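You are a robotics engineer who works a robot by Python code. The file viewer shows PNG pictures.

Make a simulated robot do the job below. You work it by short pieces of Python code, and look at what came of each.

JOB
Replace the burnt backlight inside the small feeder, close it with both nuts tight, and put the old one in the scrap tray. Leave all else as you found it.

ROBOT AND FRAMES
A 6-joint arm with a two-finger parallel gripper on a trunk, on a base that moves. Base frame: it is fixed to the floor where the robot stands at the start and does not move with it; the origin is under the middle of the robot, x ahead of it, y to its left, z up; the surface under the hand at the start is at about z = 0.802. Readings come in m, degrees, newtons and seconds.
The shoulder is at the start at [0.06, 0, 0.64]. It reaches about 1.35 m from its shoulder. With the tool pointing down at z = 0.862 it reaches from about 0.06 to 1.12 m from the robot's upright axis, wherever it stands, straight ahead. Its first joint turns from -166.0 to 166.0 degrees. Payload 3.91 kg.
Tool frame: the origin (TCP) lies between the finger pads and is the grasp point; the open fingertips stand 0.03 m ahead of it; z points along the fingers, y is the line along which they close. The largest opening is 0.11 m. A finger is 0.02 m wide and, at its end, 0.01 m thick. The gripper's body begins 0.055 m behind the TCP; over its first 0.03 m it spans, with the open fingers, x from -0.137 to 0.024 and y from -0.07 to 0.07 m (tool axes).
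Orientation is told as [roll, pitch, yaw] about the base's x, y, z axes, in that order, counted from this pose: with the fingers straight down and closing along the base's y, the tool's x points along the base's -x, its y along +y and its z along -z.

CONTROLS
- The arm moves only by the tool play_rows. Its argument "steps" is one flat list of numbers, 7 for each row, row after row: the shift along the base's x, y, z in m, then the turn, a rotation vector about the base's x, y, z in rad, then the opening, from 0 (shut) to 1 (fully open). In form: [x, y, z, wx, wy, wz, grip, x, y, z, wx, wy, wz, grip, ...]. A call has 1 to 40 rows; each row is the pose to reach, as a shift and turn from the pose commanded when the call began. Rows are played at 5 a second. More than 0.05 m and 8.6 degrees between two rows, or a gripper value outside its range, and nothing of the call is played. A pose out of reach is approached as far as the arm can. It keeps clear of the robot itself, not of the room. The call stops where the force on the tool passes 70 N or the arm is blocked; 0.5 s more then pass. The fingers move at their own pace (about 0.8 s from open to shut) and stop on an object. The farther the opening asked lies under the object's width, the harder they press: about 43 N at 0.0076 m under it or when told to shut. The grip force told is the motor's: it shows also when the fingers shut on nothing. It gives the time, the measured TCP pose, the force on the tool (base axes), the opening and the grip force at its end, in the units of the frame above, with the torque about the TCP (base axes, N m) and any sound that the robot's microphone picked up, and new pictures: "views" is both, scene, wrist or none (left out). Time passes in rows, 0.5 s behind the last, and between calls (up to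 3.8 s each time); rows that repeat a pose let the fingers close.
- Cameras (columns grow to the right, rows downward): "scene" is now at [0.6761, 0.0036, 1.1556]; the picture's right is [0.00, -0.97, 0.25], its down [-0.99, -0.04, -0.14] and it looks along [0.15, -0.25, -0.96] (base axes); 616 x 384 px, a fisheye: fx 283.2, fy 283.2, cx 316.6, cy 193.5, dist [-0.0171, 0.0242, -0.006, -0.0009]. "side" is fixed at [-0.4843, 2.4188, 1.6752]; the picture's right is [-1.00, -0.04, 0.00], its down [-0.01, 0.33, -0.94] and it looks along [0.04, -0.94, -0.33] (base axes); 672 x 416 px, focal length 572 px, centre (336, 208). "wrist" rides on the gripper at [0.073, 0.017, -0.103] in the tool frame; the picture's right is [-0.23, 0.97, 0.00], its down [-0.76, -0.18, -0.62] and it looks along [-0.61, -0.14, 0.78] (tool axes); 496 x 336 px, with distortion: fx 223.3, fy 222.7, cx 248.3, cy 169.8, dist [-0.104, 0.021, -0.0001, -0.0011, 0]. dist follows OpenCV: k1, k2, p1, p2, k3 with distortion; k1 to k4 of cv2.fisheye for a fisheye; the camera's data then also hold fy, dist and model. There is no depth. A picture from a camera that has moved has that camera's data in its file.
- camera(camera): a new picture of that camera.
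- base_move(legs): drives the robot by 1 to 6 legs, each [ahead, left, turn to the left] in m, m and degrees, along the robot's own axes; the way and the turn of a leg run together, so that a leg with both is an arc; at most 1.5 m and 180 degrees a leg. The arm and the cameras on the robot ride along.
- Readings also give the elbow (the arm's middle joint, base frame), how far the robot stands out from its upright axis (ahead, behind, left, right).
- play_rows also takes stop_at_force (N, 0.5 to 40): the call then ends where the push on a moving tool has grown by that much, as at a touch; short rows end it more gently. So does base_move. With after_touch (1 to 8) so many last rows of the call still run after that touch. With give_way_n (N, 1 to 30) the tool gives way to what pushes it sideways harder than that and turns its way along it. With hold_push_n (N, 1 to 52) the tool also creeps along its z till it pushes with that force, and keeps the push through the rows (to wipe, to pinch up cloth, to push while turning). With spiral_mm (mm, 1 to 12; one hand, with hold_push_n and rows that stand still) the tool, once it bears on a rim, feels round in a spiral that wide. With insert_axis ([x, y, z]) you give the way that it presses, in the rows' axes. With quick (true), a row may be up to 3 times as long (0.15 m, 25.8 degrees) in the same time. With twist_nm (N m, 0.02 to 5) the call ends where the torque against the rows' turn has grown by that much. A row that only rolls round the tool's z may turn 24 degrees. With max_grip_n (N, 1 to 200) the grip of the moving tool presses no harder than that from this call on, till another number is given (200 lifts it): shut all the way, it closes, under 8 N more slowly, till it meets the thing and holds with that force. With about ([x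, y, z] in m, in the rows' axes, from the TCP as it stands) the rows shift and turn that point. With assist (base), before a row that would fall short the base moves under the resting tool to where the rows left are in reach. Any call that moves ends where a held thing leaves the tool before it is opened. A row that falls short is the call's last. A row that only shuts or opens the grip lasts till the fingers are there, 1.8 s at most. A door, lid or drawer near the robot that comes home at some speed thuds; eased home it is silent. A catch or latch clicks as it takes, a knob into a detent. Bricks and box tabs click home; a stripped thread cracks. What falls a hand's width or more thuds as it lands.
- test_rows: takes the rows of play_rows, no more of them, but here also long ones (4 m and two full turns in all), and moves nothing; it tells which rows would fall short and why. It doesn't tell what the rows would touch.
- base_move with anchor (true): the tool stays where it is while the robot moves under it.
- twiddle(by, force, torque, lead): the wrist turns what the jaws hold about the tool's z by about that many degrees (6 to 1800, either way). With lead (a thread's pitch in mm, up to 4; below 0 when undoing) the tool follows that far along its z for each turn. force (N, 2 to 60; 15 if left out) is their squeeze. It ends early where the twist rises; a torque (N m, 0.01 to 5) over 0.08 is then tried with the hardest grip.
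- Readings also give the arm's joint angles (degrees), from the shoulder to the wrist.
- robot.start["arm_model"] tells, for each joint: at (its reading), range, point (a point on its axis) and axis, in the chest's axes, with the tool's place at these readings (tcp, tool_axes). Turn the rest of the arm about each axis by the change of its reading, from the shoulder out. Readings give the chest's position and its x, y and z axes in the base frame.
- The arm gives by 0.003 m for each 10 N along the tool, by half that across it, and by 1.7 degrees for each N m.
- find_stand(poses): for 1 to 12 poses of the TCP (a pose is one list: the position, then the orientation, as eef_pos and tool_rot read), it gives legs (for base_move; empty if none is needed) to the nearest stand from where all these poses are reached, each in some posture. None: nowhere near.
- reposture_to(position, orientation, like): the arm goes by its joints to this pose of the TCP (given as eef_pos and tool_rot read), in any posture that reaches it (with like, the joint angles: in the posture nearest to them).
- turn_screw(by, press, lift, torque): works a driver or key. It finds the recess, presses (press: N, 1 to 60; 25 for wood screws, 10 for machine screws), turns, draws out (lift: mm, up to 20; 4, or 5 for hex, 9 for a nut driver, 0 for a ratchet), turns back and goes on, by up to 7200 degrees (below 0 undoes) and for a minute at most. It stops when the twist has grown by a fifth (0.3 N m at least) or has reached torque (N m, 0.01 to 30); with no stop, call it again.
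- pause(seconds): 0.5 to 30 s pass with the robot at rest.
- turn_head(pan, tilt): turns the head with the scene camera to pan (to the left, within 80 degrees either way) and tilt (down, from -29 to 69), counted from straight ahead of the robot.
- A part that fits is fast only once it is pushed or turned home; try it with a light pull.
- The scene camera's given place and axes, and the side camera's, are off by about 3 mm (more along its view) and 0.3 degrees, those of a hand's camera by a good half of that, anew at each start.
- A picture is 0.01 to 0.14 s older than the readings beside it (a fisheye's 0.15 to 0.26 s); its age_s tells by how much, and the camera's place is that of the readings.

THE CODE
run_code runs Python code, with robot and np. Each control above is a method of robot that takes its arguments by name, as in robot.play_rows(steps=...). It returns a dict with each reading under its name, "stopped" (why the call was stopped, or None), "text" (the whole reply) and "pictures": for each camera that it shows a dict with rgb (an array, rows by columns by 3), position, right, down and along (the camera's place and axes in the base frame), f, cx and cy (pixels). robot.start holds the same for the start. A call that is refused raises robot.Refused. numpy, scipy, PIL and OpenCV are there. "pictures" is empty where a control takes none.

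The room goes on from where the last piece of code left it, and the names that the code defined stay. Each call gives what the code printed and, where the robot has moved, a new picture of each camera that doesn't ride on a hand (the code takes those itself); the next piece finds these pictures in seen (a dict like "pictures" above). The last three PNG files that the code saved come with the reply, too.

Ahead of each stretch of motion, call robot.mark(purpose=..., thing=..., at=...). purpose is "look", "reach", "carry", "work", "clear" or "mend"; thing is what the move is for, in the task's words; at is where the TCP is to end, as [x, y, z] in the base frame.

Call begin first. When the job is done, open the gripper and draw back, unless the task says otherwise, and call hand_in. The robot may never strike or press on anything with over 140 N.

Request:
begin()

```text
The code runs in /workdir/runs/start0.
clock: 0.0
eef_pos: [0.5537, 0.0249, 1.109]
tool_rot: [-0.1, 0.1, -0.1]
force: [-0.3, 0.0, 0.3]
torque: [0.03, -0.01, 0.02]
opening: 0.1102
grasp_force: 0.0
joint angles: [-2.9, -9.5, 0.0, 95.7, 0.0, 93.7, 2.9]
elbow: [0.0072, -0.0029, 1.2329]
robot x, y, heading: [-0.0002, -0.0019, 0.1]
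stands out: [0.692, 0.305, 0.305, 0.305]
chest position: [0.061, 0.0006, 0.6403]
chest axes: [[1.0, 0.0, -0.0022], [0.0, 1.0, -0.0001], [0.0022, 0.0001, 1.0]]
head pan, tilt: [-14.6, -8.7]
at 0 s; pictures: scene, side
```

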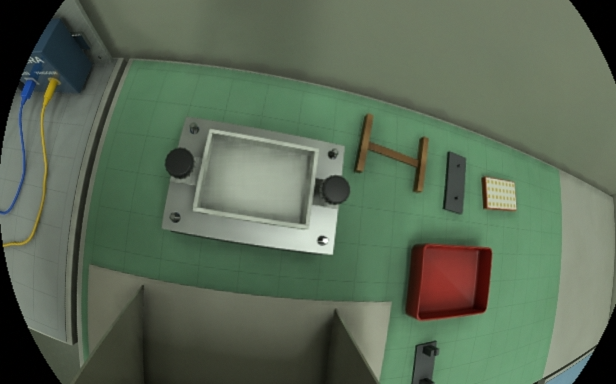

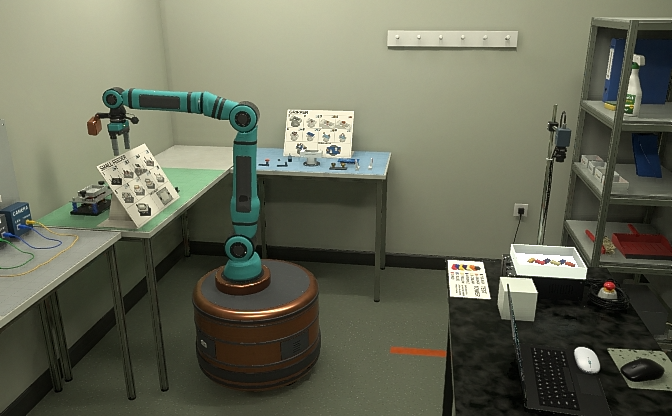

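```python
from PIL import Image
import cv2
print(robot.start.keys())
print(robot.start['text'])
print(robot.start['arm_model'])
def save(p,name,scale=2,crop=None):
    im=Image.fromarray(p['rgb'] if isinstance(p,dict) else p)
    if crop: im=im.crop(crop)
    im=im.resize((int(im.width*scale),int(im.height*scale)),Image.LANCZOS)
    im.save(name)
P=robot.start['pictures']
for k,v in P.items(): print(k,{a:b for a,b in v.items() if a!='rgb'})
w=robot.camera(camera='wrist')
print(w['text'])
W=w['pictures']['wrist']
print({a:b for a,b in W.items() if a!='rgb'})
save(P['scene'],'scene.png',2.5)
save(P['side'],'side.png',6,(40,110,220,250))
save(W,'wrist.png',2.5)
```

```text
dict_keys(['stopped', 'text', 'clock', 'eef_pos', 'tool_rot', 'force', 'torque', 'opening', 'grasp_force', 'joint angles', 'elbow', 'robot x, y, heading', 'stands out', 'chest position', 'chest axes', 'head pan, tilt', 'pictures', 'arm_model'])
clock: 0.0
eef_pos: [0.5537, 0.0249, 1.109]
tool_rot: [-0.1, 0.1, -0.1]
force: [-0.3, 0.0, 0.3]
torque: [0.03, -0.01, 0.02]
opening: 0.1102
grasp_force: 0.0
joint angles: [-2.9, -9.5, 0.0, 95.7, 0.0, 93.7, 2.9]
elbow: [0.0072, -0.0029, 1.2329]
robot x, y, heading: [-0.0002, -0.0019, 0.1]
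stands out: [0.692, 0.305, 0.305, 0.305]
chest position: [0.061, 0.0006, 0.6403]
chest axes: [[1.0, 0.0, -0.0022], [0.0, 1.0, -0.0001], [0.0022, 0.0001, 1.0]]
head pan, tilt: [-14.6, -8.7]
{'at': [-2.93, -9.49, 0.0, 95.67, -0.01, 93.75, 2.92], 'range': [[-164.0, 164.0], [-84.0, 118.0], [0.0, 0.0], [2.0, 147.0], [-164.0, 164.0], [-115.0, 115.0], [-172.0, 172.0]], 'point': [[-0.0011, 0.0, -0.1493], [-0.0014, 0.0, 0.0007], [-0.0311, -0.0015, 0.176], [-0.0548, -0.0027, 0.5928], [0.1165, 0.006, 0.651], [0.4872, 0.025, 0.6766], [0.4875, 0.025, 0.6066]], 'axis': [[0.0022, 0.0001, -1.0], [-0.0511, 0.9987, 0.0], [0.0, 0.0, 0.0], [-0.0511, 0.9987, 0.0], [0.9963, 0.0509, 0.0688], [-0.0511, 0.9987, -0.0002], [0.0035, 0.0, -1.0]], 'slides': [False, False, False, False, False, False, False], 'tcp': [0.4879, 0.025, 0.4716], 'tool_axes': [[-1.0, 0.0, -0.0035], [0.0, 1.0, 0.0], [0.0035, 0.0, -1.0]]}
scene {'position': array([0.6761, 0.0036, 1.1556]), 'right': array([ 2.000e-04, -9.676e-01,  2.525e-01]), 'down': array([-0.9887, -0.0381, -0.145 ]), 'along': array([ 0.1499, -0.2496, -0.9567]), 'f': 283.2, 'cx': 316.6, 'cy': 193.5, 'fy': 283.2, 'dist': array([-0.0171,  0.0242, -0.006 , -0.0009]), 'model': 'fisheye', 'age_s': 0.19}
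wrist {'position': array([0.4812, 0.0437, 1.2117]), 'right': array([ 2.274e-01,  9.738e-01, -6.000e-04]), 'down': array([ 0.763 , -0.1778,  0.6215]), 'along': array([ 0.6052, -0.1418, -0.7834]), 'f': 223.3, 'cx': 248.3, 'cy': 169.8, 'fy': 222.7, 'dist': array([-1.04e-01,  2.10e-02, -1.00e-04, -1.10e-03,  0.00e+00]), 'model': 'radial', 'age_s': 0.124}
side {'position': array([-0.4843,  2.4188,  1.6752]), 'right': array([-0.9992, -0.04  ,  0.    ]), 'down': array([-0.0133,  0.3329, -0.9429]), 'along': array([ 0.0378, -0.9421, -0.3332]), 'f': 571.5, 'cx': 336.0, 'cy': 208.0, 'age_s': 0.138}
taken
{'position': array([0.4812, 0.0437, 1.2117]), 'right': array([ 2.274e-01,  9.738e-01, -6.000e-04]), 'down': array([ 0.763 , -0.1778,  0.6215]), 'along': array([ 0.6052, -0.1418, -0.7834]), 'f': 223.3, 'cx': 248.3, 'cy': 169.8, 'fy': 222.7, 'dist': array([-1.04e-01,  2.10e-02, -1.00e-04, -1.10e-03,  0.00e+00]), 'model': 'radial', 'age_s': 0.124}
at 0 s; pictures: scene.png, side.png, wrist.png
```

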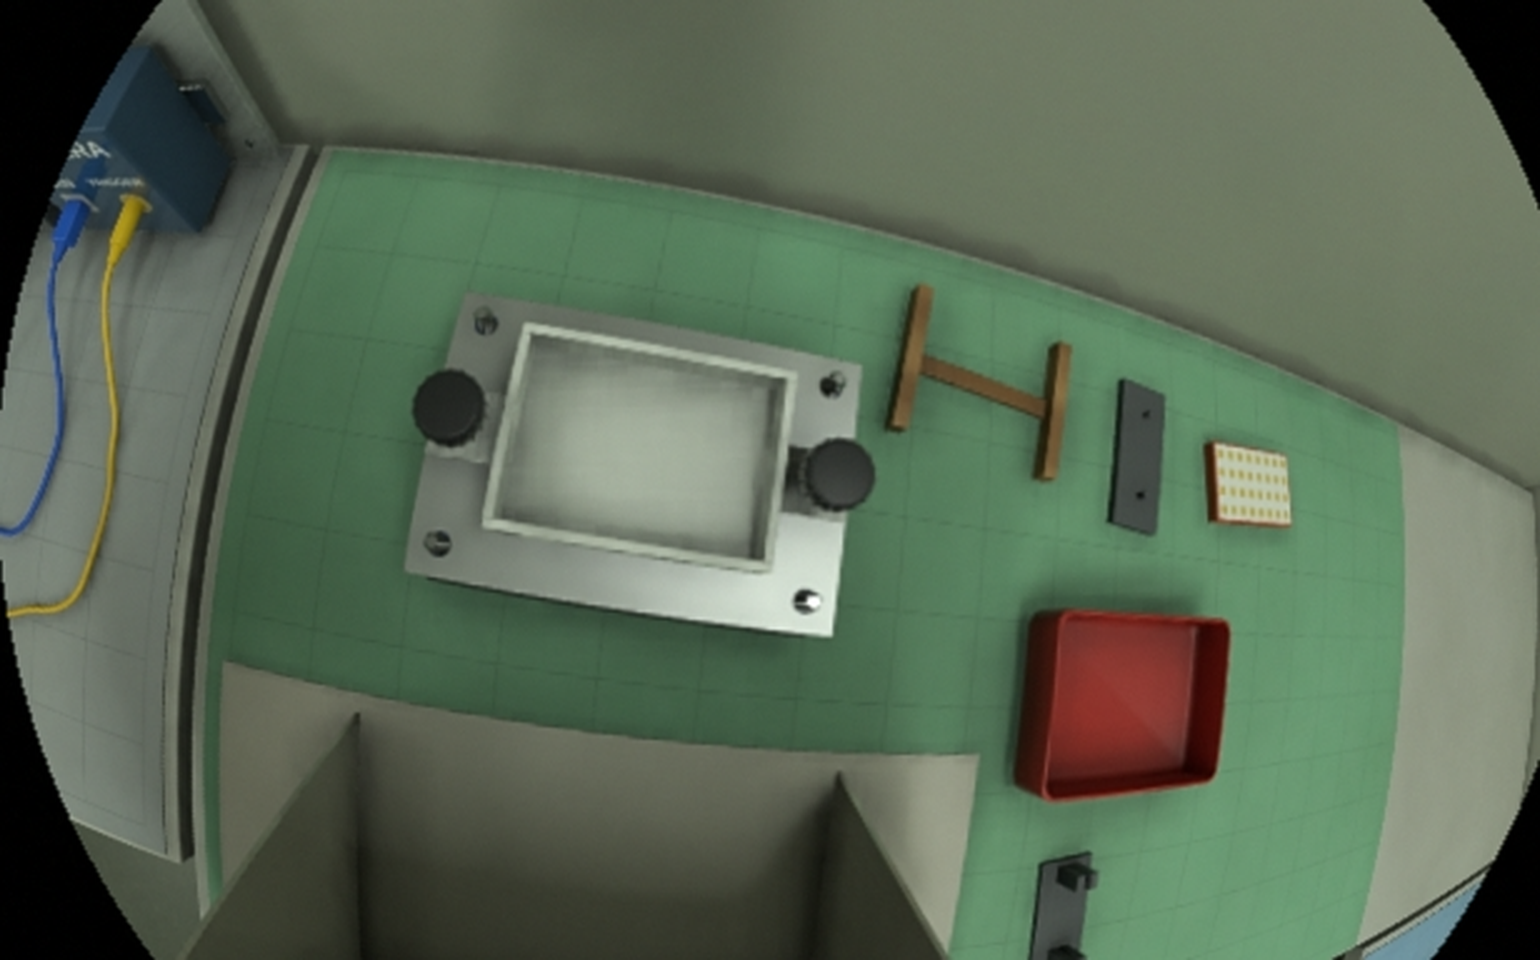

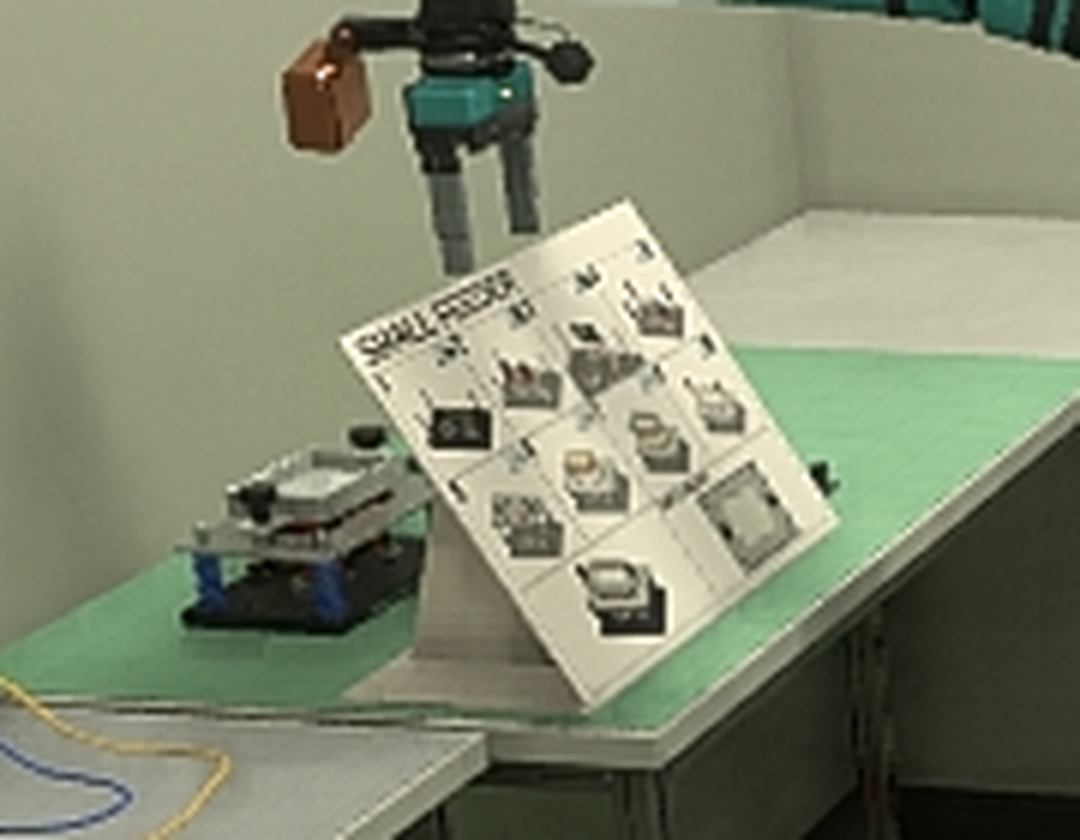

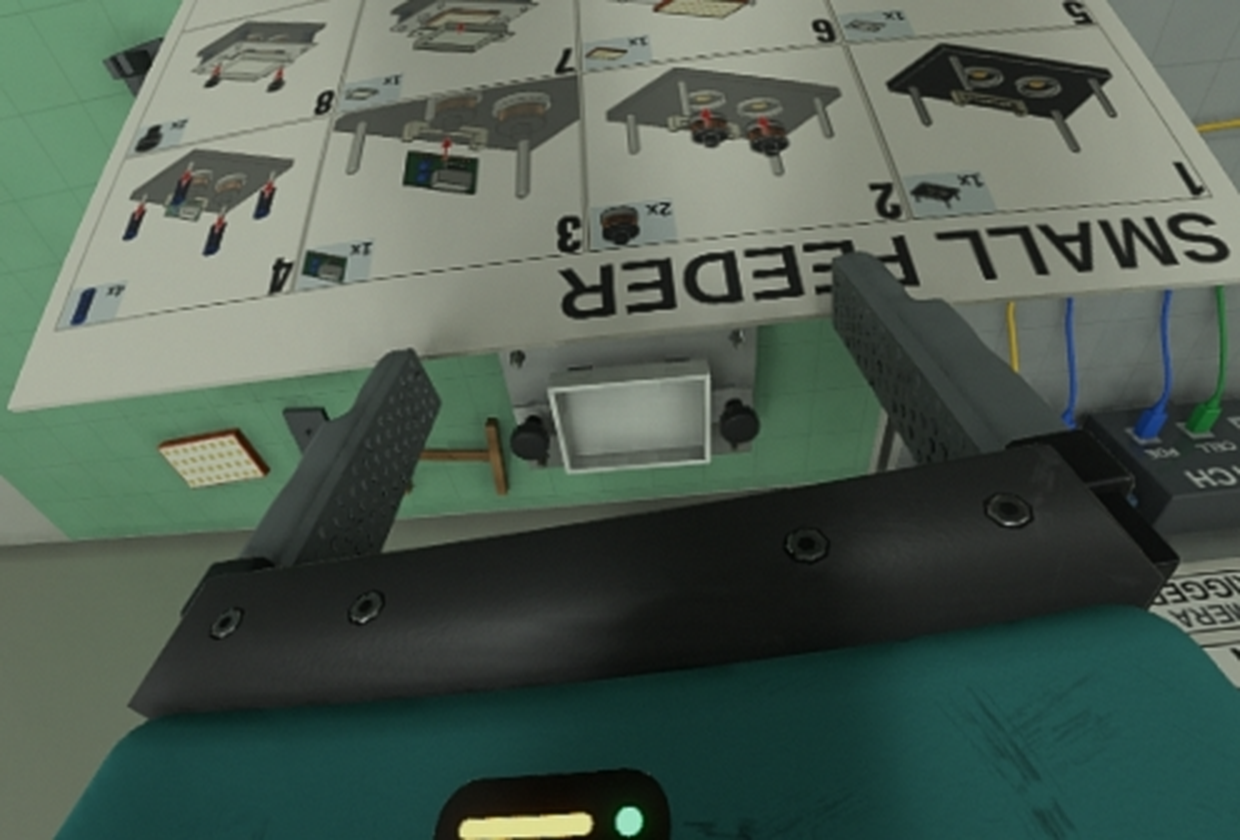

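```python
from scipy.spatial.transform import Rotation as Rot
def K_of(p): return np.array([[p['f'],0,p['cx']],[0,p.get('fy',p['f']),p['cy']],[0,0,1.]])
def R_of(p): return np.stack([p['right'],p['down'],p['along']],1)
def ray(p,uv):
    uv=np.array(uv,float).reshape(-1,1,2)
    m=p.get('model')
    if m=='fisheye': n=cv2.fisheye.undistortPoints(uv,K_of(p),np.array(p['dist'],float))
    elif m=='radial': n=cv2.undistortPointsIter(uv,K_of(p),np.array(p['dist'],float),None,None,(3,100,1e-9))
    else: n=cv2.undistortPoints(uv,K_of(p),None)
    n=n.reshape(-1,2); d=np.c_[n,np.ones(len(n))]@R_of(p).T
    return d/np.linalg.norm(d,axis=1,keepdims=True)
def proj(p,X):
    X=np.array(X,float).reshape(-1,3); c=(X-p['position'])@R_of(p)
    m=p.get('model'); K=K_of(p)
    if m=='fisheye':
        r=np.hypot(c[:,0],c[:,1]); th=np.arctan2(r,c[:,2]); k=p['dist']
        td=th*(1+k[0]*th**2+k[1]*th**4+k[2]*th**6+k[3]*th**8); s=td/np.maximum(r,1e-12)
        x,y=c[:,0]*s,c[:,1]*s
    else:
        x,y=c[:,0]/c[:,2],c[:,1]/c[:,2]
        if m=='radial':
            k1,k2,p1,p2,k3=p['dist']; r2=x*x+y*y; f=1+k1*r2+k2*r2**2+k3*r2**3
            x,y=x*f+2*p1*x*y+p2*(r2+2*x*x),y*f+p1*(r2+2*y*y)+2*p2*x*y
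    return np.c_[K[0,0]*x+K[0,2],K[1,1]*y+K[1,2]]
def onz(p,uv,z):
    d=ray(p,uv); t=(z-p['position'][2])/d[:,2]; return p['position']+d*t[:,None]
def tri(obs):
    A=np.zeros((3,3));b=np.zeros(3)
    for p,uv in obs:
        d=ray(p,uv)[0];M=np.eye(3)-np.outer(d,d);A+=M;b+=M@p['position']
    X=np.linalg.solve(A,b)
    return X,[np.round(proj(p,X)[0]-uv,1) for p,uv in obs]
def planeview(p,o,u,v,nu,nv,res):
    a,b=np.meshgrid(np.arange(nu)*res,np.arange(nv)*res)
    X=np.array(o)+a[...,None]*np.array(u)+b[...,None]*np.array(v)
    uv=proj(p,X.reshape(-1,3)).reshape(nv,nu,2).astype(np.float32)
    return cv2.remap(p['rgb'],uv[...,0],uv[...,1],cv2.INTER_CUBIC)
def ortho(p,z,xr,yr,res=0.0004,grid=0.02,name=None):
    nu=int((yr[1]-yr[0])/res);nv=int((xr[1]-xr[0])/res)
    im=planeview(p,[xr[1],yr[1],z],[0,-1,0],[-1,0,0],nu,nv,res).copy()
    if grid:
        ov=im.copy()
        for x in np.arange(np.ceil(xr[0]/grid)*grid,xr[1],grid):
            r=int(round((xr[1]-x)/res));cv2.line(ov,(0,r),(nu,r),(255,255,0),1);cv2.putText(im,'%.3f'%x,(2,r-2),0,0.4,(255,255,0),1)
        for y in np.arange(np.ceil(yr[0]/grid)*grid,yr[1],grid):
            c=int(round((yr[1]-y)/res));cv2.line(ov,(c,0),(c,nv),(255,255,0),1);cv2.putText(im,'%.3f'%y,(c+2,12),0,0.4,(255,255,0),1)
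        im=cv2.addWeighted(im,0.78,ov,0.22,0)
    if name: Image.fromarray(im).save(name)
    return im
def avgcam(c,n=8):
    ps=[robot.camera(camera=c)['pictures'][c] for i in range(n)]
    p=dict(ps[-1]);p['rgb']=np.mean([q['rgb'].astype(float) for q in ps],0).round().astype(np.uint8);return p
W0=avgcam('wrist');S0=avgcam('scene');D0=avgcam('side')
save(W0['rgb'][::-1,::-1][336-170:,:],'a.png',3.2)
save(D0,'b.png',12,(60,170,130,230))
for n,a,b in [('nutL',(448/2.5,407/2.5),(739/2.5,424/2.5)),('nutR',(840/2.5,473/2.5),(529/2.5,441/2.5)),
  ('trayFL',(524/2.5,324/2.5),(710/2.5,463/2.5)),('trayFR',(797/2.5,372/2.5),(567/2.5,473/2.5)),('trayNL',(483/2.5,526/2.5),(710/2.5,374/2.5)),('trayNR',(772/2.5,571/2.5),(548/2.5,389/2.5))]:
    print(n,tri([(S0,np.array(a)-.3),(W0,np.array(b)-.3)]))
print(robot.camera(camera='side').get('clock'))
```

```text
nutL (array([0.74044527, 0.06885701, 0.89901334]), [array([-0.6, -0.2]), array([-0.4, -0.1])])
nutR (array([ 0.72147936, -0.08224598,  0.89939918]), [array([-0.1,  0. ]), array([-0.,  0.])])
trayFL (array([0.77496904, 0.04322531, 0.89713715]), [array([-0.9, -0.4]), array([-0.5, -0.1])])
trayFR (array([ 0.76225633, -0.06593272,  0.89536685]), [array([-0.3, -0. ]), array([-0.1,  0.1])])
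trayNL (array([0.69770227, 0.05379446, 0.89212343]), [array([-1.2, -0.4]), array([-0.7, -0.1])])
trayNR (array([ 0.68371426, -0.05634566,  0.89416793]), [array([-0.4, -0. ]), array([-0.2,  0.1])])
None
at 0 s; pictures: a.png, b.png
```

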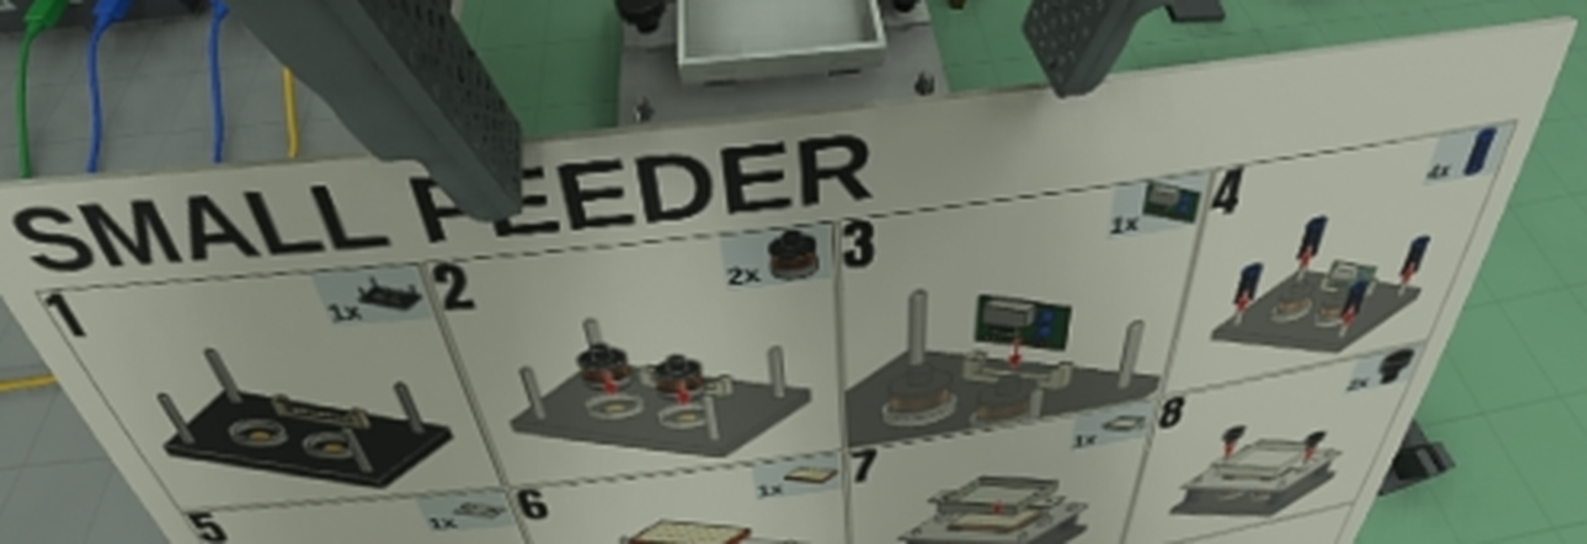

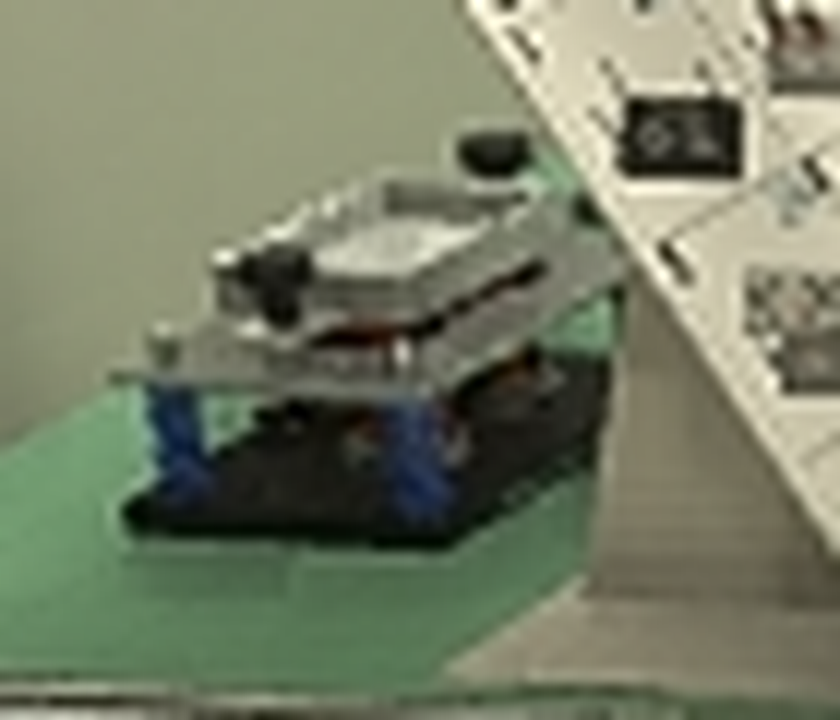

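```python
f=lambda *a:(np.array(a,float).reshape(-1,2)+.5)/2.5-.5
print('table back edge',onz(S0,f(330,148,700,178,1000,250,1400,422),0.802))
print('table back edge W',onz(W0,f(0,545,200,532,450,520),0.802))
print('stand foot',onz(S0,f(224,661,978,755,950,950),0.802))
print('sheet top right',tri([(W0,f(10,408)[0]),(D0,np.array([40+628/6,110+199/6])-.5)]))
d=tri([(W0,f(1228,256)[0]),(D0,np.array([40+360/6,110+342/6])-.5)]);print('S letter',d)
for n,a,b in [('nutL',(448,407),(60+280/12,170+262/12)),('nutR',(840,473),(60+494/12,170+145/12))]:
    print(n,tri([(S0,f(*a)[0]),(D0,np.array(b)-.5)]))
for n,a,b in [('FL',(1213,442),(262,477)),('FR',(1287,452),(195,489)),('NR',(1291,524),(160,447)),('NL',(1218,520),(232,433))]:
    print('new',n,tri([(S0,f(*a)[0]),(W0,f(*b)[0])]))
ortho(S0,0.802,(0.42,0.94),(-0.5,0.24),0.0005,0.04,'a.png')
save(D0,'b.png',10,(75,80,155,160))
save(D0,'c.png',10,(90,135,190,235))
```

```text
table back edge [[ 0.92481051  0.19822836  0.802     ]
 [ 0.90978903 -0.03311805  0.802     ]
 [ 0.89095178 -0.22809407  0.802     ]
 [ 0.82348166 -0.74978519  0.802     ]]
table back edge W [[ 0.80888286 -0.8648156   0.802     ]
 [ 0.84237093 -0.55522432  0.802     ]
 [ 0.88474094 -0.24420674  0.802     ]]
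stand foot [[ 0.6264451   0.21810838  0.802     ]
 [ 0.57932472 -0.19843638  0.802     ]
 [ 0.4530324  -0.18645764  0.802     ]]
sheet top right (array([ 0.53538883, -0.20555168,  1.06216478]), [array([-3.4, -0.9]), array([-0.5,  0.3])])
S letter (array([0.57093121, 0.20901485, 1.06139233]), [array([-2. , -4.3]), array([-0.8, -0.5])])
nutL (array([0.73341555, 0.06423804, 0.90565595]), [array([1.8, 5.6]), array([-1.3, -0.2])])
nutR (array([ 0.71641658, -0.08237832,  0.90489851]), [array([1.9, 4.4]), array([-1.1,  0.1])])
new FL (array([ 0.77517826, -0.4087829 ,  0.80586858]), [array([ 1.4, -0.2]), array([ 0.9, -0.7])])
new FR (array([ 0.77229521, -0.49629736,  0.81071805]), [array([ 0.1, -0. ]), array([ 0.1, -0. ])])
new NR (array([ 0.71467759, -0.49776866,  0.80668926]), [array([-0.1,  0. ]), array([-0.1,  0.1])])
new NL (array([ 0.71769345, -0.40664255,  0.80397748]), [array([ 0.5, -0.1]), array([ 0.4, -0.2])])
at 0 s; pictures: a.png, b.png, c.png
```

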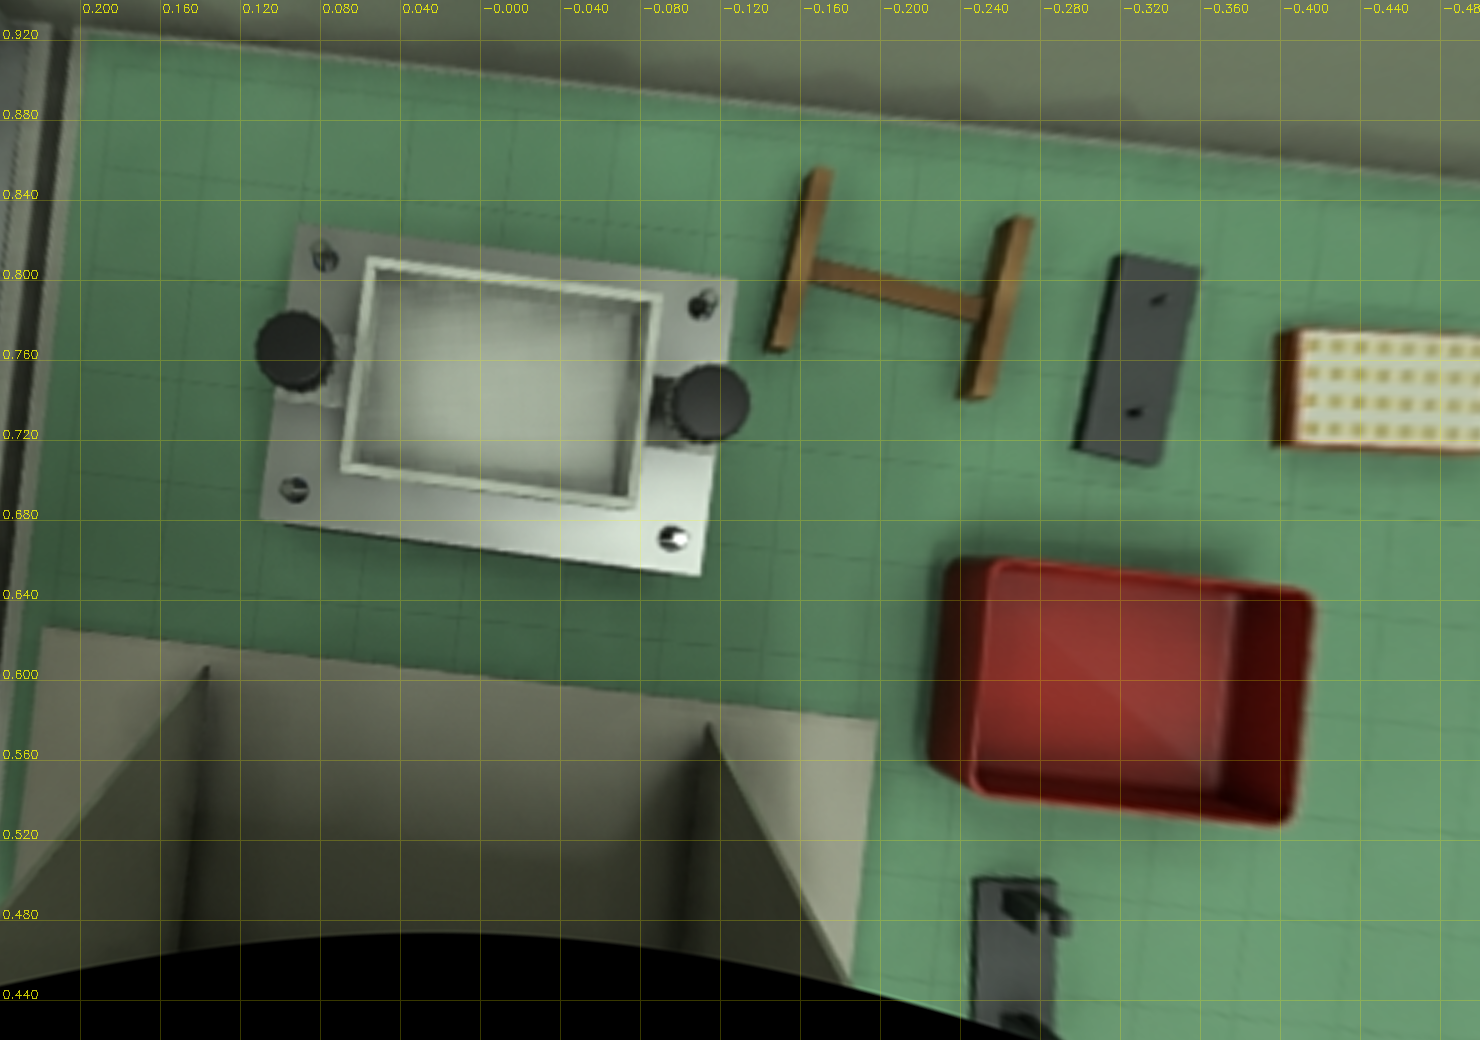

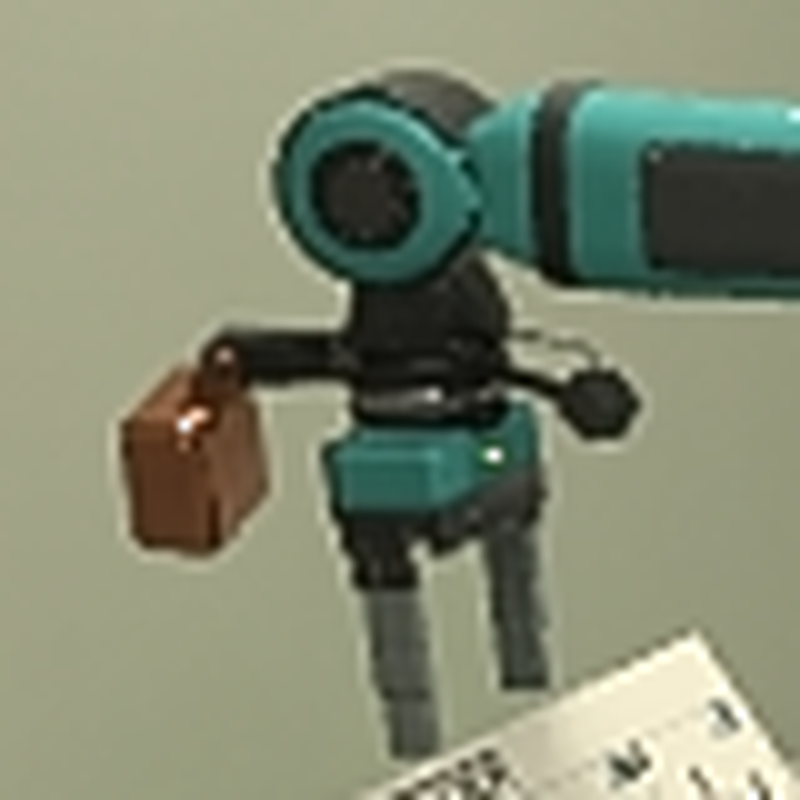

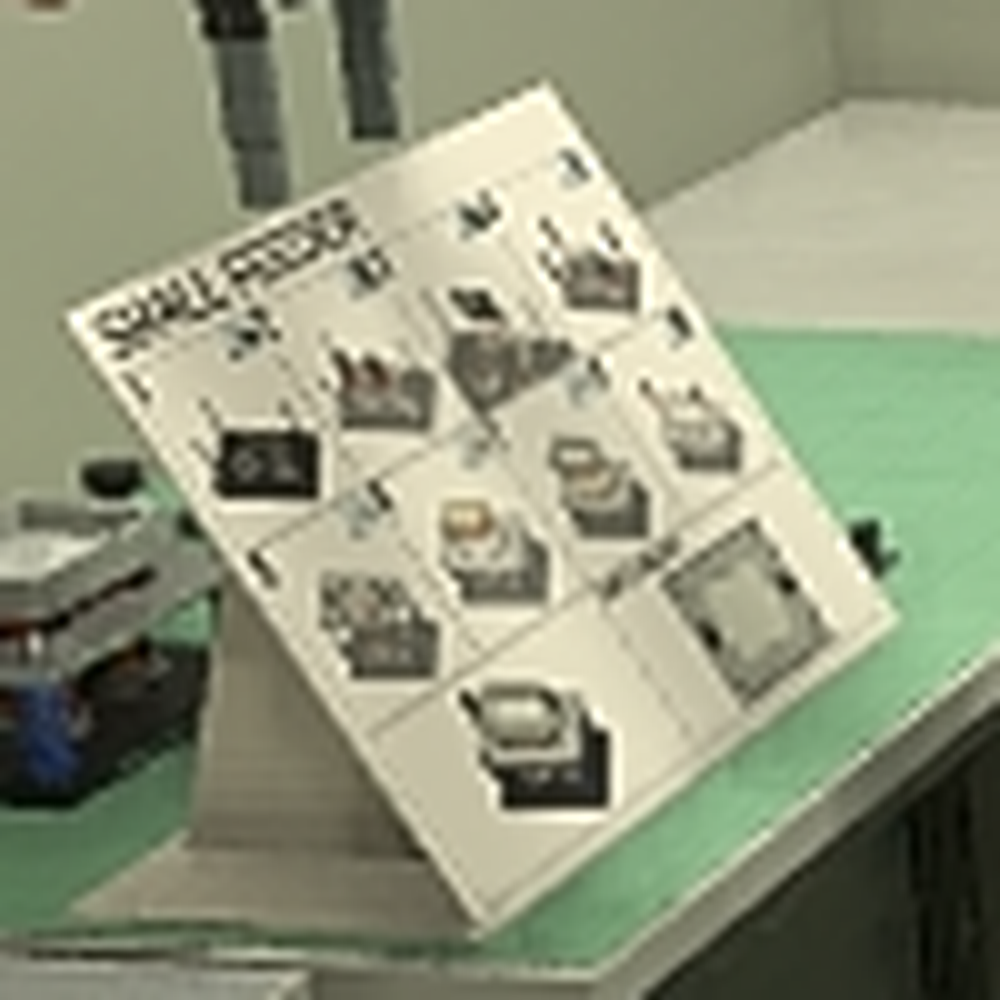

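```python
print(proj(D0,[[0.5537,0.0249+0.06,1.079],[0.5537,0.0249-0.06,1.079]]), 'seen',(116.5-.5,155.6-.5),(127.5-.5,148.8-.5))
print(proj(D0,[[0.7404,0.0689,0.899],[0.7215,-0.0822,0.899]]),'seen',(60+280/12-.5,170+262/12-.5),(60+494/12-.5,170+145/12-.5))
AM=robot.start['arm_model'];CP=np.array(robot.start['chest position']);CA=np.array(robot.start['chest axes']).T
def fk(q):
    R=np.eye(3);t=np.zeros(3);pts=[]
    for i in range(7):
        p=np.array(AM['point'][i]);a=np.array(AM['axis'][i]);pts.append(R@p+t)
        if np.linalg.norm(a)>0:
            Ri=Rot.from_rotvec(a/np.linalg.norm(a)*np.radians(q[i]-AM['at'][i])).as_matrix()
            t=t+R@(p-Ri@p);R=R@Ri
    pts.append(R@np.array(AM['tcp'])+t)
    return np.array(pts)@CA.T+CP+np.array([.0037,-.0007,-.002]), CA@R@np.array(AM['tool_axes']).T
R0=np.diag([-1.,1,-1])
def Rtool(rpy): return Rot.from_euler('xyz',rpy,degrees=True).as_matrix()@R0
from scipy.optimize import least_squares
def ik(p,R,q0=None):
    q0=np.array(AM['at'] if q0 is None else q0,float)
    def res(q):
        P_,R_=fk(q);return np.r_[P_[-1]-p,0.3*Rot.from_matrix(R_@R.T).as_rotvec(),q[2]*1e-3]
    return least_squares(res,q0).x
P_,R_=fk(robot.start['joint angles']);print(P_.round(4));print(proj(D0,P_).round(1))
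save(D0,'a.png',7,(80,75,270,160))
```

```text
[[114.63549231 154.38268388]
 [125.52649816 147.80595911]] seen (116.0, 155.1) (127.0, 148.3)
[[ 79.66898653 192.86795934]
 [ 98.6709261  182.9220094 ]] seen (82.83333333333333, 191.33333333333334) (100.66666666666666, 181.58333333333334)
[[ 6.3300e-02 -1.0000e-04  4.8900e-01]
 [ 6.3300e-02 -1.0000e-04  6.3900e-01]
 [ 3.4000e-02 -1.6000e-03  8.1440e-01]
 [ 1.1100e-02 -2.7000e-03  1.2312e+00]
 [ 1.8260e-01  5.9000e-03  1.2890e+00]
 [ 5.5330e-01  2.4700e-02  1.3136e+00]
 [ 5.5350e-01  2.4700e-02  1.2436e+00]
 [ 5.5370e-01  2.4700e-02  1.1086e+00]]
[[240.5 272.9]
 [238.7 243.5]
 [243.  207.8]
 [243.1 116. ]
 [201.8 102.5]
 [113.3  96.8]
 [115.4 113.3]
 [119.4 144.4]]
at 0 s; pictures: a.png
```

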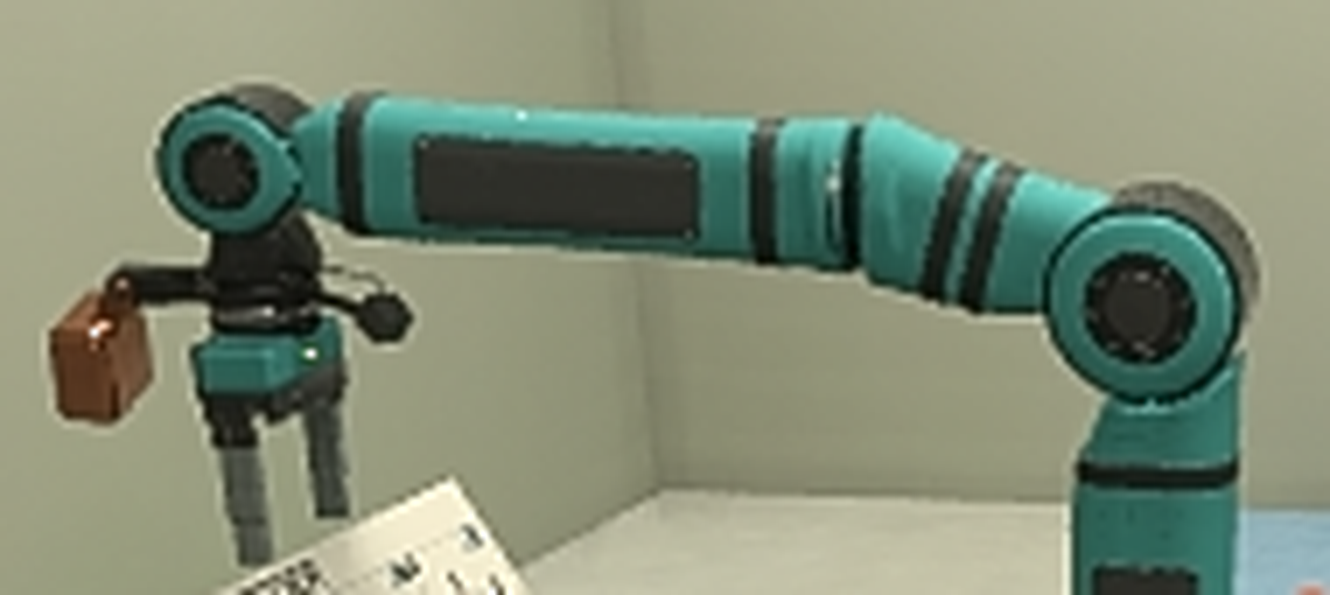

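```python
Dc=dict(D0);Dc['cx']+=1.4;Dc['cy']+=0.6
def ony(p,uv,y):
    d=ray(p,uv);return p['position']+d*((y-p['position'][1])/d[:,1])[:,None]
TR=tri([(W0,f(10,408)[0]),(Dc,np.array([143.8,142.8]))]);print(TR)
TL=ony(Dc,[96.3,166.0],0.222)[0];BL=ony(Dc,[137.5,227.5],0.245)[0];BR=ony(Dc,[178.8,196.5],-0.185)[0];TR=TR[0]
print(TL,BL,BR)
print('head box',ony(Dc,[[86.5,122],[87.5,134],[95,135],[101.5,128]],0.025))
a,b=np.meshgrid(np.linspace(0,1,80),np.linspace(0,1,60));a=a.reshape(-1,1);b=b.reshape(-1,1)
SHEET=(TL*(1-a)+TR*a)*(1-b)+(BL*(1-a)+BR*a)*b
def segd(X,A,B):
    t=np.clip((X-A)@(B-A)/((B-A)@(B-A)),0,1);return np.linalg.norm(X-A-t[:,None]*(B-A),axis=1).min()
def wall(X): X=np.atleast_2d(X);return ((0.907+0.11*X[:,1])-X[:,0])*0.994
HEADR=0.155
def clear(p,yaw):
    p=np.array(p,float);R=Rtool([0,0,yaw]);q=ik(p,R,np.array(AM['at'])+[0,0,0,0,0,0,-yaw]);P_,_=fk(q)
    fa=segd(SHEET,P_[4],P_[5])-0.045
    wc=np.linalg.norm(SHEET-(p+R@[0.08,0.017,-0.11]),axis=1).min()-0.025
    hb=np.array([[x,y,z] for x in(-0.145,-0.085) for y in(-0.055,0.035) for z in(-0.04,-0.14)])@R.T+p
    hs=min(np.linalg.norm(SHEET-h,axis=1).min() for h in hb)
    return dict(forearm=round(fa,3),wcam=round(wc,3),head_sheet=round(hs,3),head_wall=round(wall(hb).min(),3),q=q.round(0).tolist())
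for p,y in [((.738,.067,.91),-90),((.738,.067,.91),-30),((.738,.067,.91),-7),((.738,.067,.91),15),((.738,.067,.91),90),((.72,-.082,.91),15),((.73,-.008,.88),-97),((.73,-.008,.88),83),((.793,-.2,.85),-100),((.73,-.32,.84),-100),((.73,-.32,.84),80),((.6,-.3,.85),-97),((.6,-.3,.85),83),((.745,-.45,.835),-92)]:
    print(p,y,clear(p,y))
```

```text
(array([ 0.53492212, -0.19099096,  1.06912703]), [array([0.9, 0.3]), array([ 0.1, -0. ])])
[0.58012342 0.222      1.06725386] [0.43267772 0.245      0.81150445] [ 0.39110663 -0.185       0.8057288 ]
head box [[0.69048418 0.025      1.20791917]
 [0.69386801 0.025      1.15562192]
 [0.6614535  0.025      1.15151103]
 [0.62854231 0.025      1.18237848]]
(0.738, 0.067, 0.91) -90 {'forearm': np.float64(0.048), 'wcam': np.float64(0.163), 'head_sheet': np.float64(0.13), 'head_wall': np.float64(0.125), 'q': [-6.0, 9.0, -0.0, 97.0, -0.0, 74.0, 96.0]}
(0.738, 0.067, 0.91) -30 {'forearm': np.float64(0.048), 'wcam': np.float64(0.093), 'head_sheet': np.float64(0.23), 'head_wall': np.float64(0.028), 'q': [-6.0, 9.0, -0.0, 97.0, -0.0, 74.0, 36.0]}
(0.738, 0.067, 0.91) -7 {'forearm': np.float64(0.048), 'wcam': np.float64(0.081), 'head_sheet': np.float64(0.259), 'head_wall': np.float64(0.03), 'q': [-6.0, 9.0, -0.0, 97.0, -0.0, 74.0, 13.0]}
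(0.738, 0.067, 0.91) 15 {'forearm': np.float64(0.048), 'wcam': np.float64(0.08), 'head_sheet': np.float64(0.241), 'head_wall': np.float64(0.02), 'q': [-6.0, 9.0, -0.0, 97.0, -0.0, 74.0, -9.0]}
(0.738, 0.067, 0.91) 90 {'forearm': np.float64(0.048), 'wcam': np.float64(0.148), 'head_sheet': np.float64(0.124), 'head_wall': np.float64(0.13), 'q': [-6.0, 9.0, 0.0, 97.0, -0.0, 74.0, -84.0]}
(0.72, -0.082, 0.91) 15 {'forearm': np.float64(0.047), 'wcam': np.float64(0.079), 'head_sheet': np.float64(0.239), 'head_wall': np.float64(0.022), 'q': [7.0, 7.0, 0.0, 98.0, -0.0, 74.0, -22.0]}
(0.73, -0.008, 0.88) -97 {'forearm': np.float64(0.027), 'wcam': np.float64(0.182), 'head_sheet': np.float64(0.127), 'head_wall': np.float64(0.141), 'q': [1.0, 9.0, 0.0, 100.0, -0.0, 71.0, 96.0]}
(0.73, -0.008, 0.88) 83 {'forearm': np.float64(0.027), 'wcam': np.float64(0.15), 'head_sheet': np.float64(0.148), 'head_wall': np.float64(0.118), 'q': [1.0, 9.0, -0.0, 100.0, -0.0, 71.0, -84.0]}
(0.793, -0.2, 0.85) -100 {'forearm': np.float64(0.027), 'wcam': np.float64(0.275), 'head_sheet': np.float64(0.221), 'head_wall': np.float64(0.062), 'q': [15.0, 18.0, 0.0, 91.0, -0.0, 71.0, 85.0]}
(0.73, -0.32, 0.84) -100 {'forearm': np.float64(0.022), 'wcam': np.float64(0.236), 'head_sheet': np.float64(0.255), 'head_wall': np.float64(0.112), 'q': [26.0, 16.0, -0.0, 94.0, -0.0, 69.0, 74.0]}
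(0.73, -0.32, 0.84) 80 {'forearm': np.float64(0.022), 'wcam': np.float64(0.263), 'head_sheet': np.float64(0.201), 'head_wall': np.float64(0.077), 'q': [26.0, 16.0, 0.0, 94.0, -0.0, 69.0, -106.0]}
(0.6, -0.3, 0.85) -97 {'forearm': np.float64(0.025), 'wcam': np.float64(0.112), 'head_sheet': np.float64(0.192), 'head_wall': np.float64(0.238), 'q': [29.0, 5.0, -0.0, 108.0, -0.0, 67.0, 68.0]}
(0.6, -0.3, 0.85) 83 {'forearm': np.float64(0.025), 'wcam': np.float64(0.182), 'head_sheet': np.float64(0.076), 'head_wall': np.float64(0.216), 'q': [29.0, 5.0, 0.0, 108.0, -0.0, 67.0, -112.0]}
(0.745, -0.45, 0.835) -92 {'forearm': np.float64(0.077), 'wcam': np.float64(0.292), 'head_sheet': np.float64(0.386), 'head_wall': np.float64(0.066), 'q': [33.0, 24.0, -0.0, 84.0, -0.0, 72.0, 59.0]}
at 0 s; pictures: none, as the robot has not moved
```

```python
ST=dict(robot.start);GRIP=[1.0];LOG=[]
def upd(r,show=True):
    global ST
    ST=r
    if show: print({k:r.get(k) for k in ('stopped','clock','eef_pos','tool_rot','force','torque','opening','grasp_force')}, [l for l in r['text'].split('\n') if not l.split(':')[0] in ('clock','eef_pos','tool_rot','force','torque','opening','grasp_force','joint angles','elbow','robot x, y, heading','stands out','chest position','chest axes','head pan, tilt')])
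    return r
def plan(wps,yaw=None,grip=None,v=0.04,w=8.0,rnd=0.03,yawspan=(0,1),gripspan=(0,1),rp=(0,0),ramp=2.5,p0=None):
    p0=np.array(ST['eef_pos'] if p0 is None else p0,float);Rs=Rtool(ST['tool_rot'])
    pts=[p0]+[np.array(x,float) for x in wps];C=[pts[0]]
    for i in range(1,len(pts)-1):
        a,b,c=pts[i-1:i+2];la,lc=np.linalg.norm(a-b),np.linalg.norm(c-b)
        A=b+(a-b)/la*min(rnd,la/2);B=b+(c-b)/lc*min(rnd,lc/2)
        C+=[(1-t)**2*A+2*t*(1-t)*b+t*t*B for t in np.linspace(0,1,15)]
    C=np.array(C+[pts[-1]]);s=np.r_[0,np.cumsum(np.linalg.norm(np.diff(C,axis=0),axis=1))];L=max(s[-1],1e-9)
    rv=np.zeros(3) if yaw is None else Rot.from_matrix(Rtool([rp[0],rp[1],yaw])@Rs.T).as_rotvec()
    u=np.linspace(0,1,601);X=np.stack([np.interp(u*L,s,C[:,k]) for k in range(3)],1)-p0
    fy=np.clip((u-yawspan[0])/(yawspan[1]-yawspan[0]),0,1);fg=np.clip((u-gripspan[0])/(gripspan[1]-gripspan[0]),0,1)
    cost=np.r_[0,np.cumsum(np.maximum(np.diff(u)*L/v,np.diff(fy)*np.degrees(np.linalg.norm(rv))/w))];T=cost[-1]
    n=int(np.ceil(T+min(ramp,max(T,1))));tt=np.linspace(0,n,2001);vel=np.minimum(1,np.minimum(tt,n-tt)/min(ramp,n/2));S=np.cumsum(vel);S=S/S[-1]*T
    uu=np.interp(np.interp(np.arange(1,n+1),tt,S),cost,u)
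    g0=GRIP[0];g1=g0 if grip is None else grip
    return np.array([[*[np.interp(x,u,X[:,k]) for k in range(3)],*(rv*np.interp(x,u,fy)),g0+(g1-g0)*np.interp(x,u,fg)] for x in uu])
def play(rows,**kw):
    rows=np.array(rows,float);r=robot.play_rows(steps=[float(x) for x in rows.ravel()],**kw);GRIP[0]=float(rows[-1,6]);return upd(r)
def shot(name,n=6):
    s,w_=avgcam('scene',n),avgcam('wrist',n);d=dict(name=name,S=s,W=w_,pos=np.array(ST['eef_pos']),rot=np.array(ST['tool_rot']),op=ST['opening']);LOG.append(d);return d
def show(d,sc=2.5): save(d['S'],'s.png',sc);save(d['W'],'w.png',sc)
robot.mark(purpose='look',thing='small feeder',at=list(ST['eef_pos']))
r=upd(robot.turn_head(pan=0,tilt=22))
V0=shot('start')
robot.mark(purpose='reach',thing='left nut',at=[0.738,0.067,1.0])
rows=plan([(0.62,0.035,1.135),(0.738,0.067,1.11),(0.738,0.067,1.0)],yaw=-97,grip=0.42,rnd=0.05,yawspan=(0.1,1))
print(len(rows),robot.test_rows(steps=rows.ravel().tolist())['text'])
r=play(rows)
V1=shot('aboveL');show(V1)
print({a:b for a,b in V1['S'].items() if a!='rgb'})
```

```text
{'stopped': None, 'clock': 1.4, 'eef_pos': [0.5539, 0.025, 1.1089], 'tool_rot': [-0.1, 0.1, -0.1], 'force': [0.0, 0.9, -0.1], 'torque': [-0.01, 0.0, 0.02], 'opening': 0.1102, 'grasp_force': 0.1} []
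16 every row is in reach
{'stopped': None, 'clock': 5.4, 'eef_pos': [0.7362, 0.0669, 0.9999], 'tool_rot': [-0.1, 0.0, -96.6], 'force': [-0.4, -0.1, -0.1], 'torque': [0.03, 0.0, 0.03], 'opening': 0.0466, 'grasp_force': 0.1} ["joints allow a turn about the tool's z of: [70.0, -270.0]"]
{'position': array([ 0.7282, -0.0061,  1.0367]), 'right': array([-9.931e-01,  1.172e-01, -6.000e-04]), 'down': array([0.1084, 0.9204, 0.3757]), 'along': array([ 0.0446,  0.3731, -0.9267]), 'f': 283.2, 'cx': 316.6, 'cy': 193.5, 'fy': 283.2, 'dist': array([-0.0171,  0.0242, -0.006 , -0.0009]), 'model': 'fisheye', 'age_s': 0.194}
at 5 s; pictures: scene, side, s.png, w.png
```

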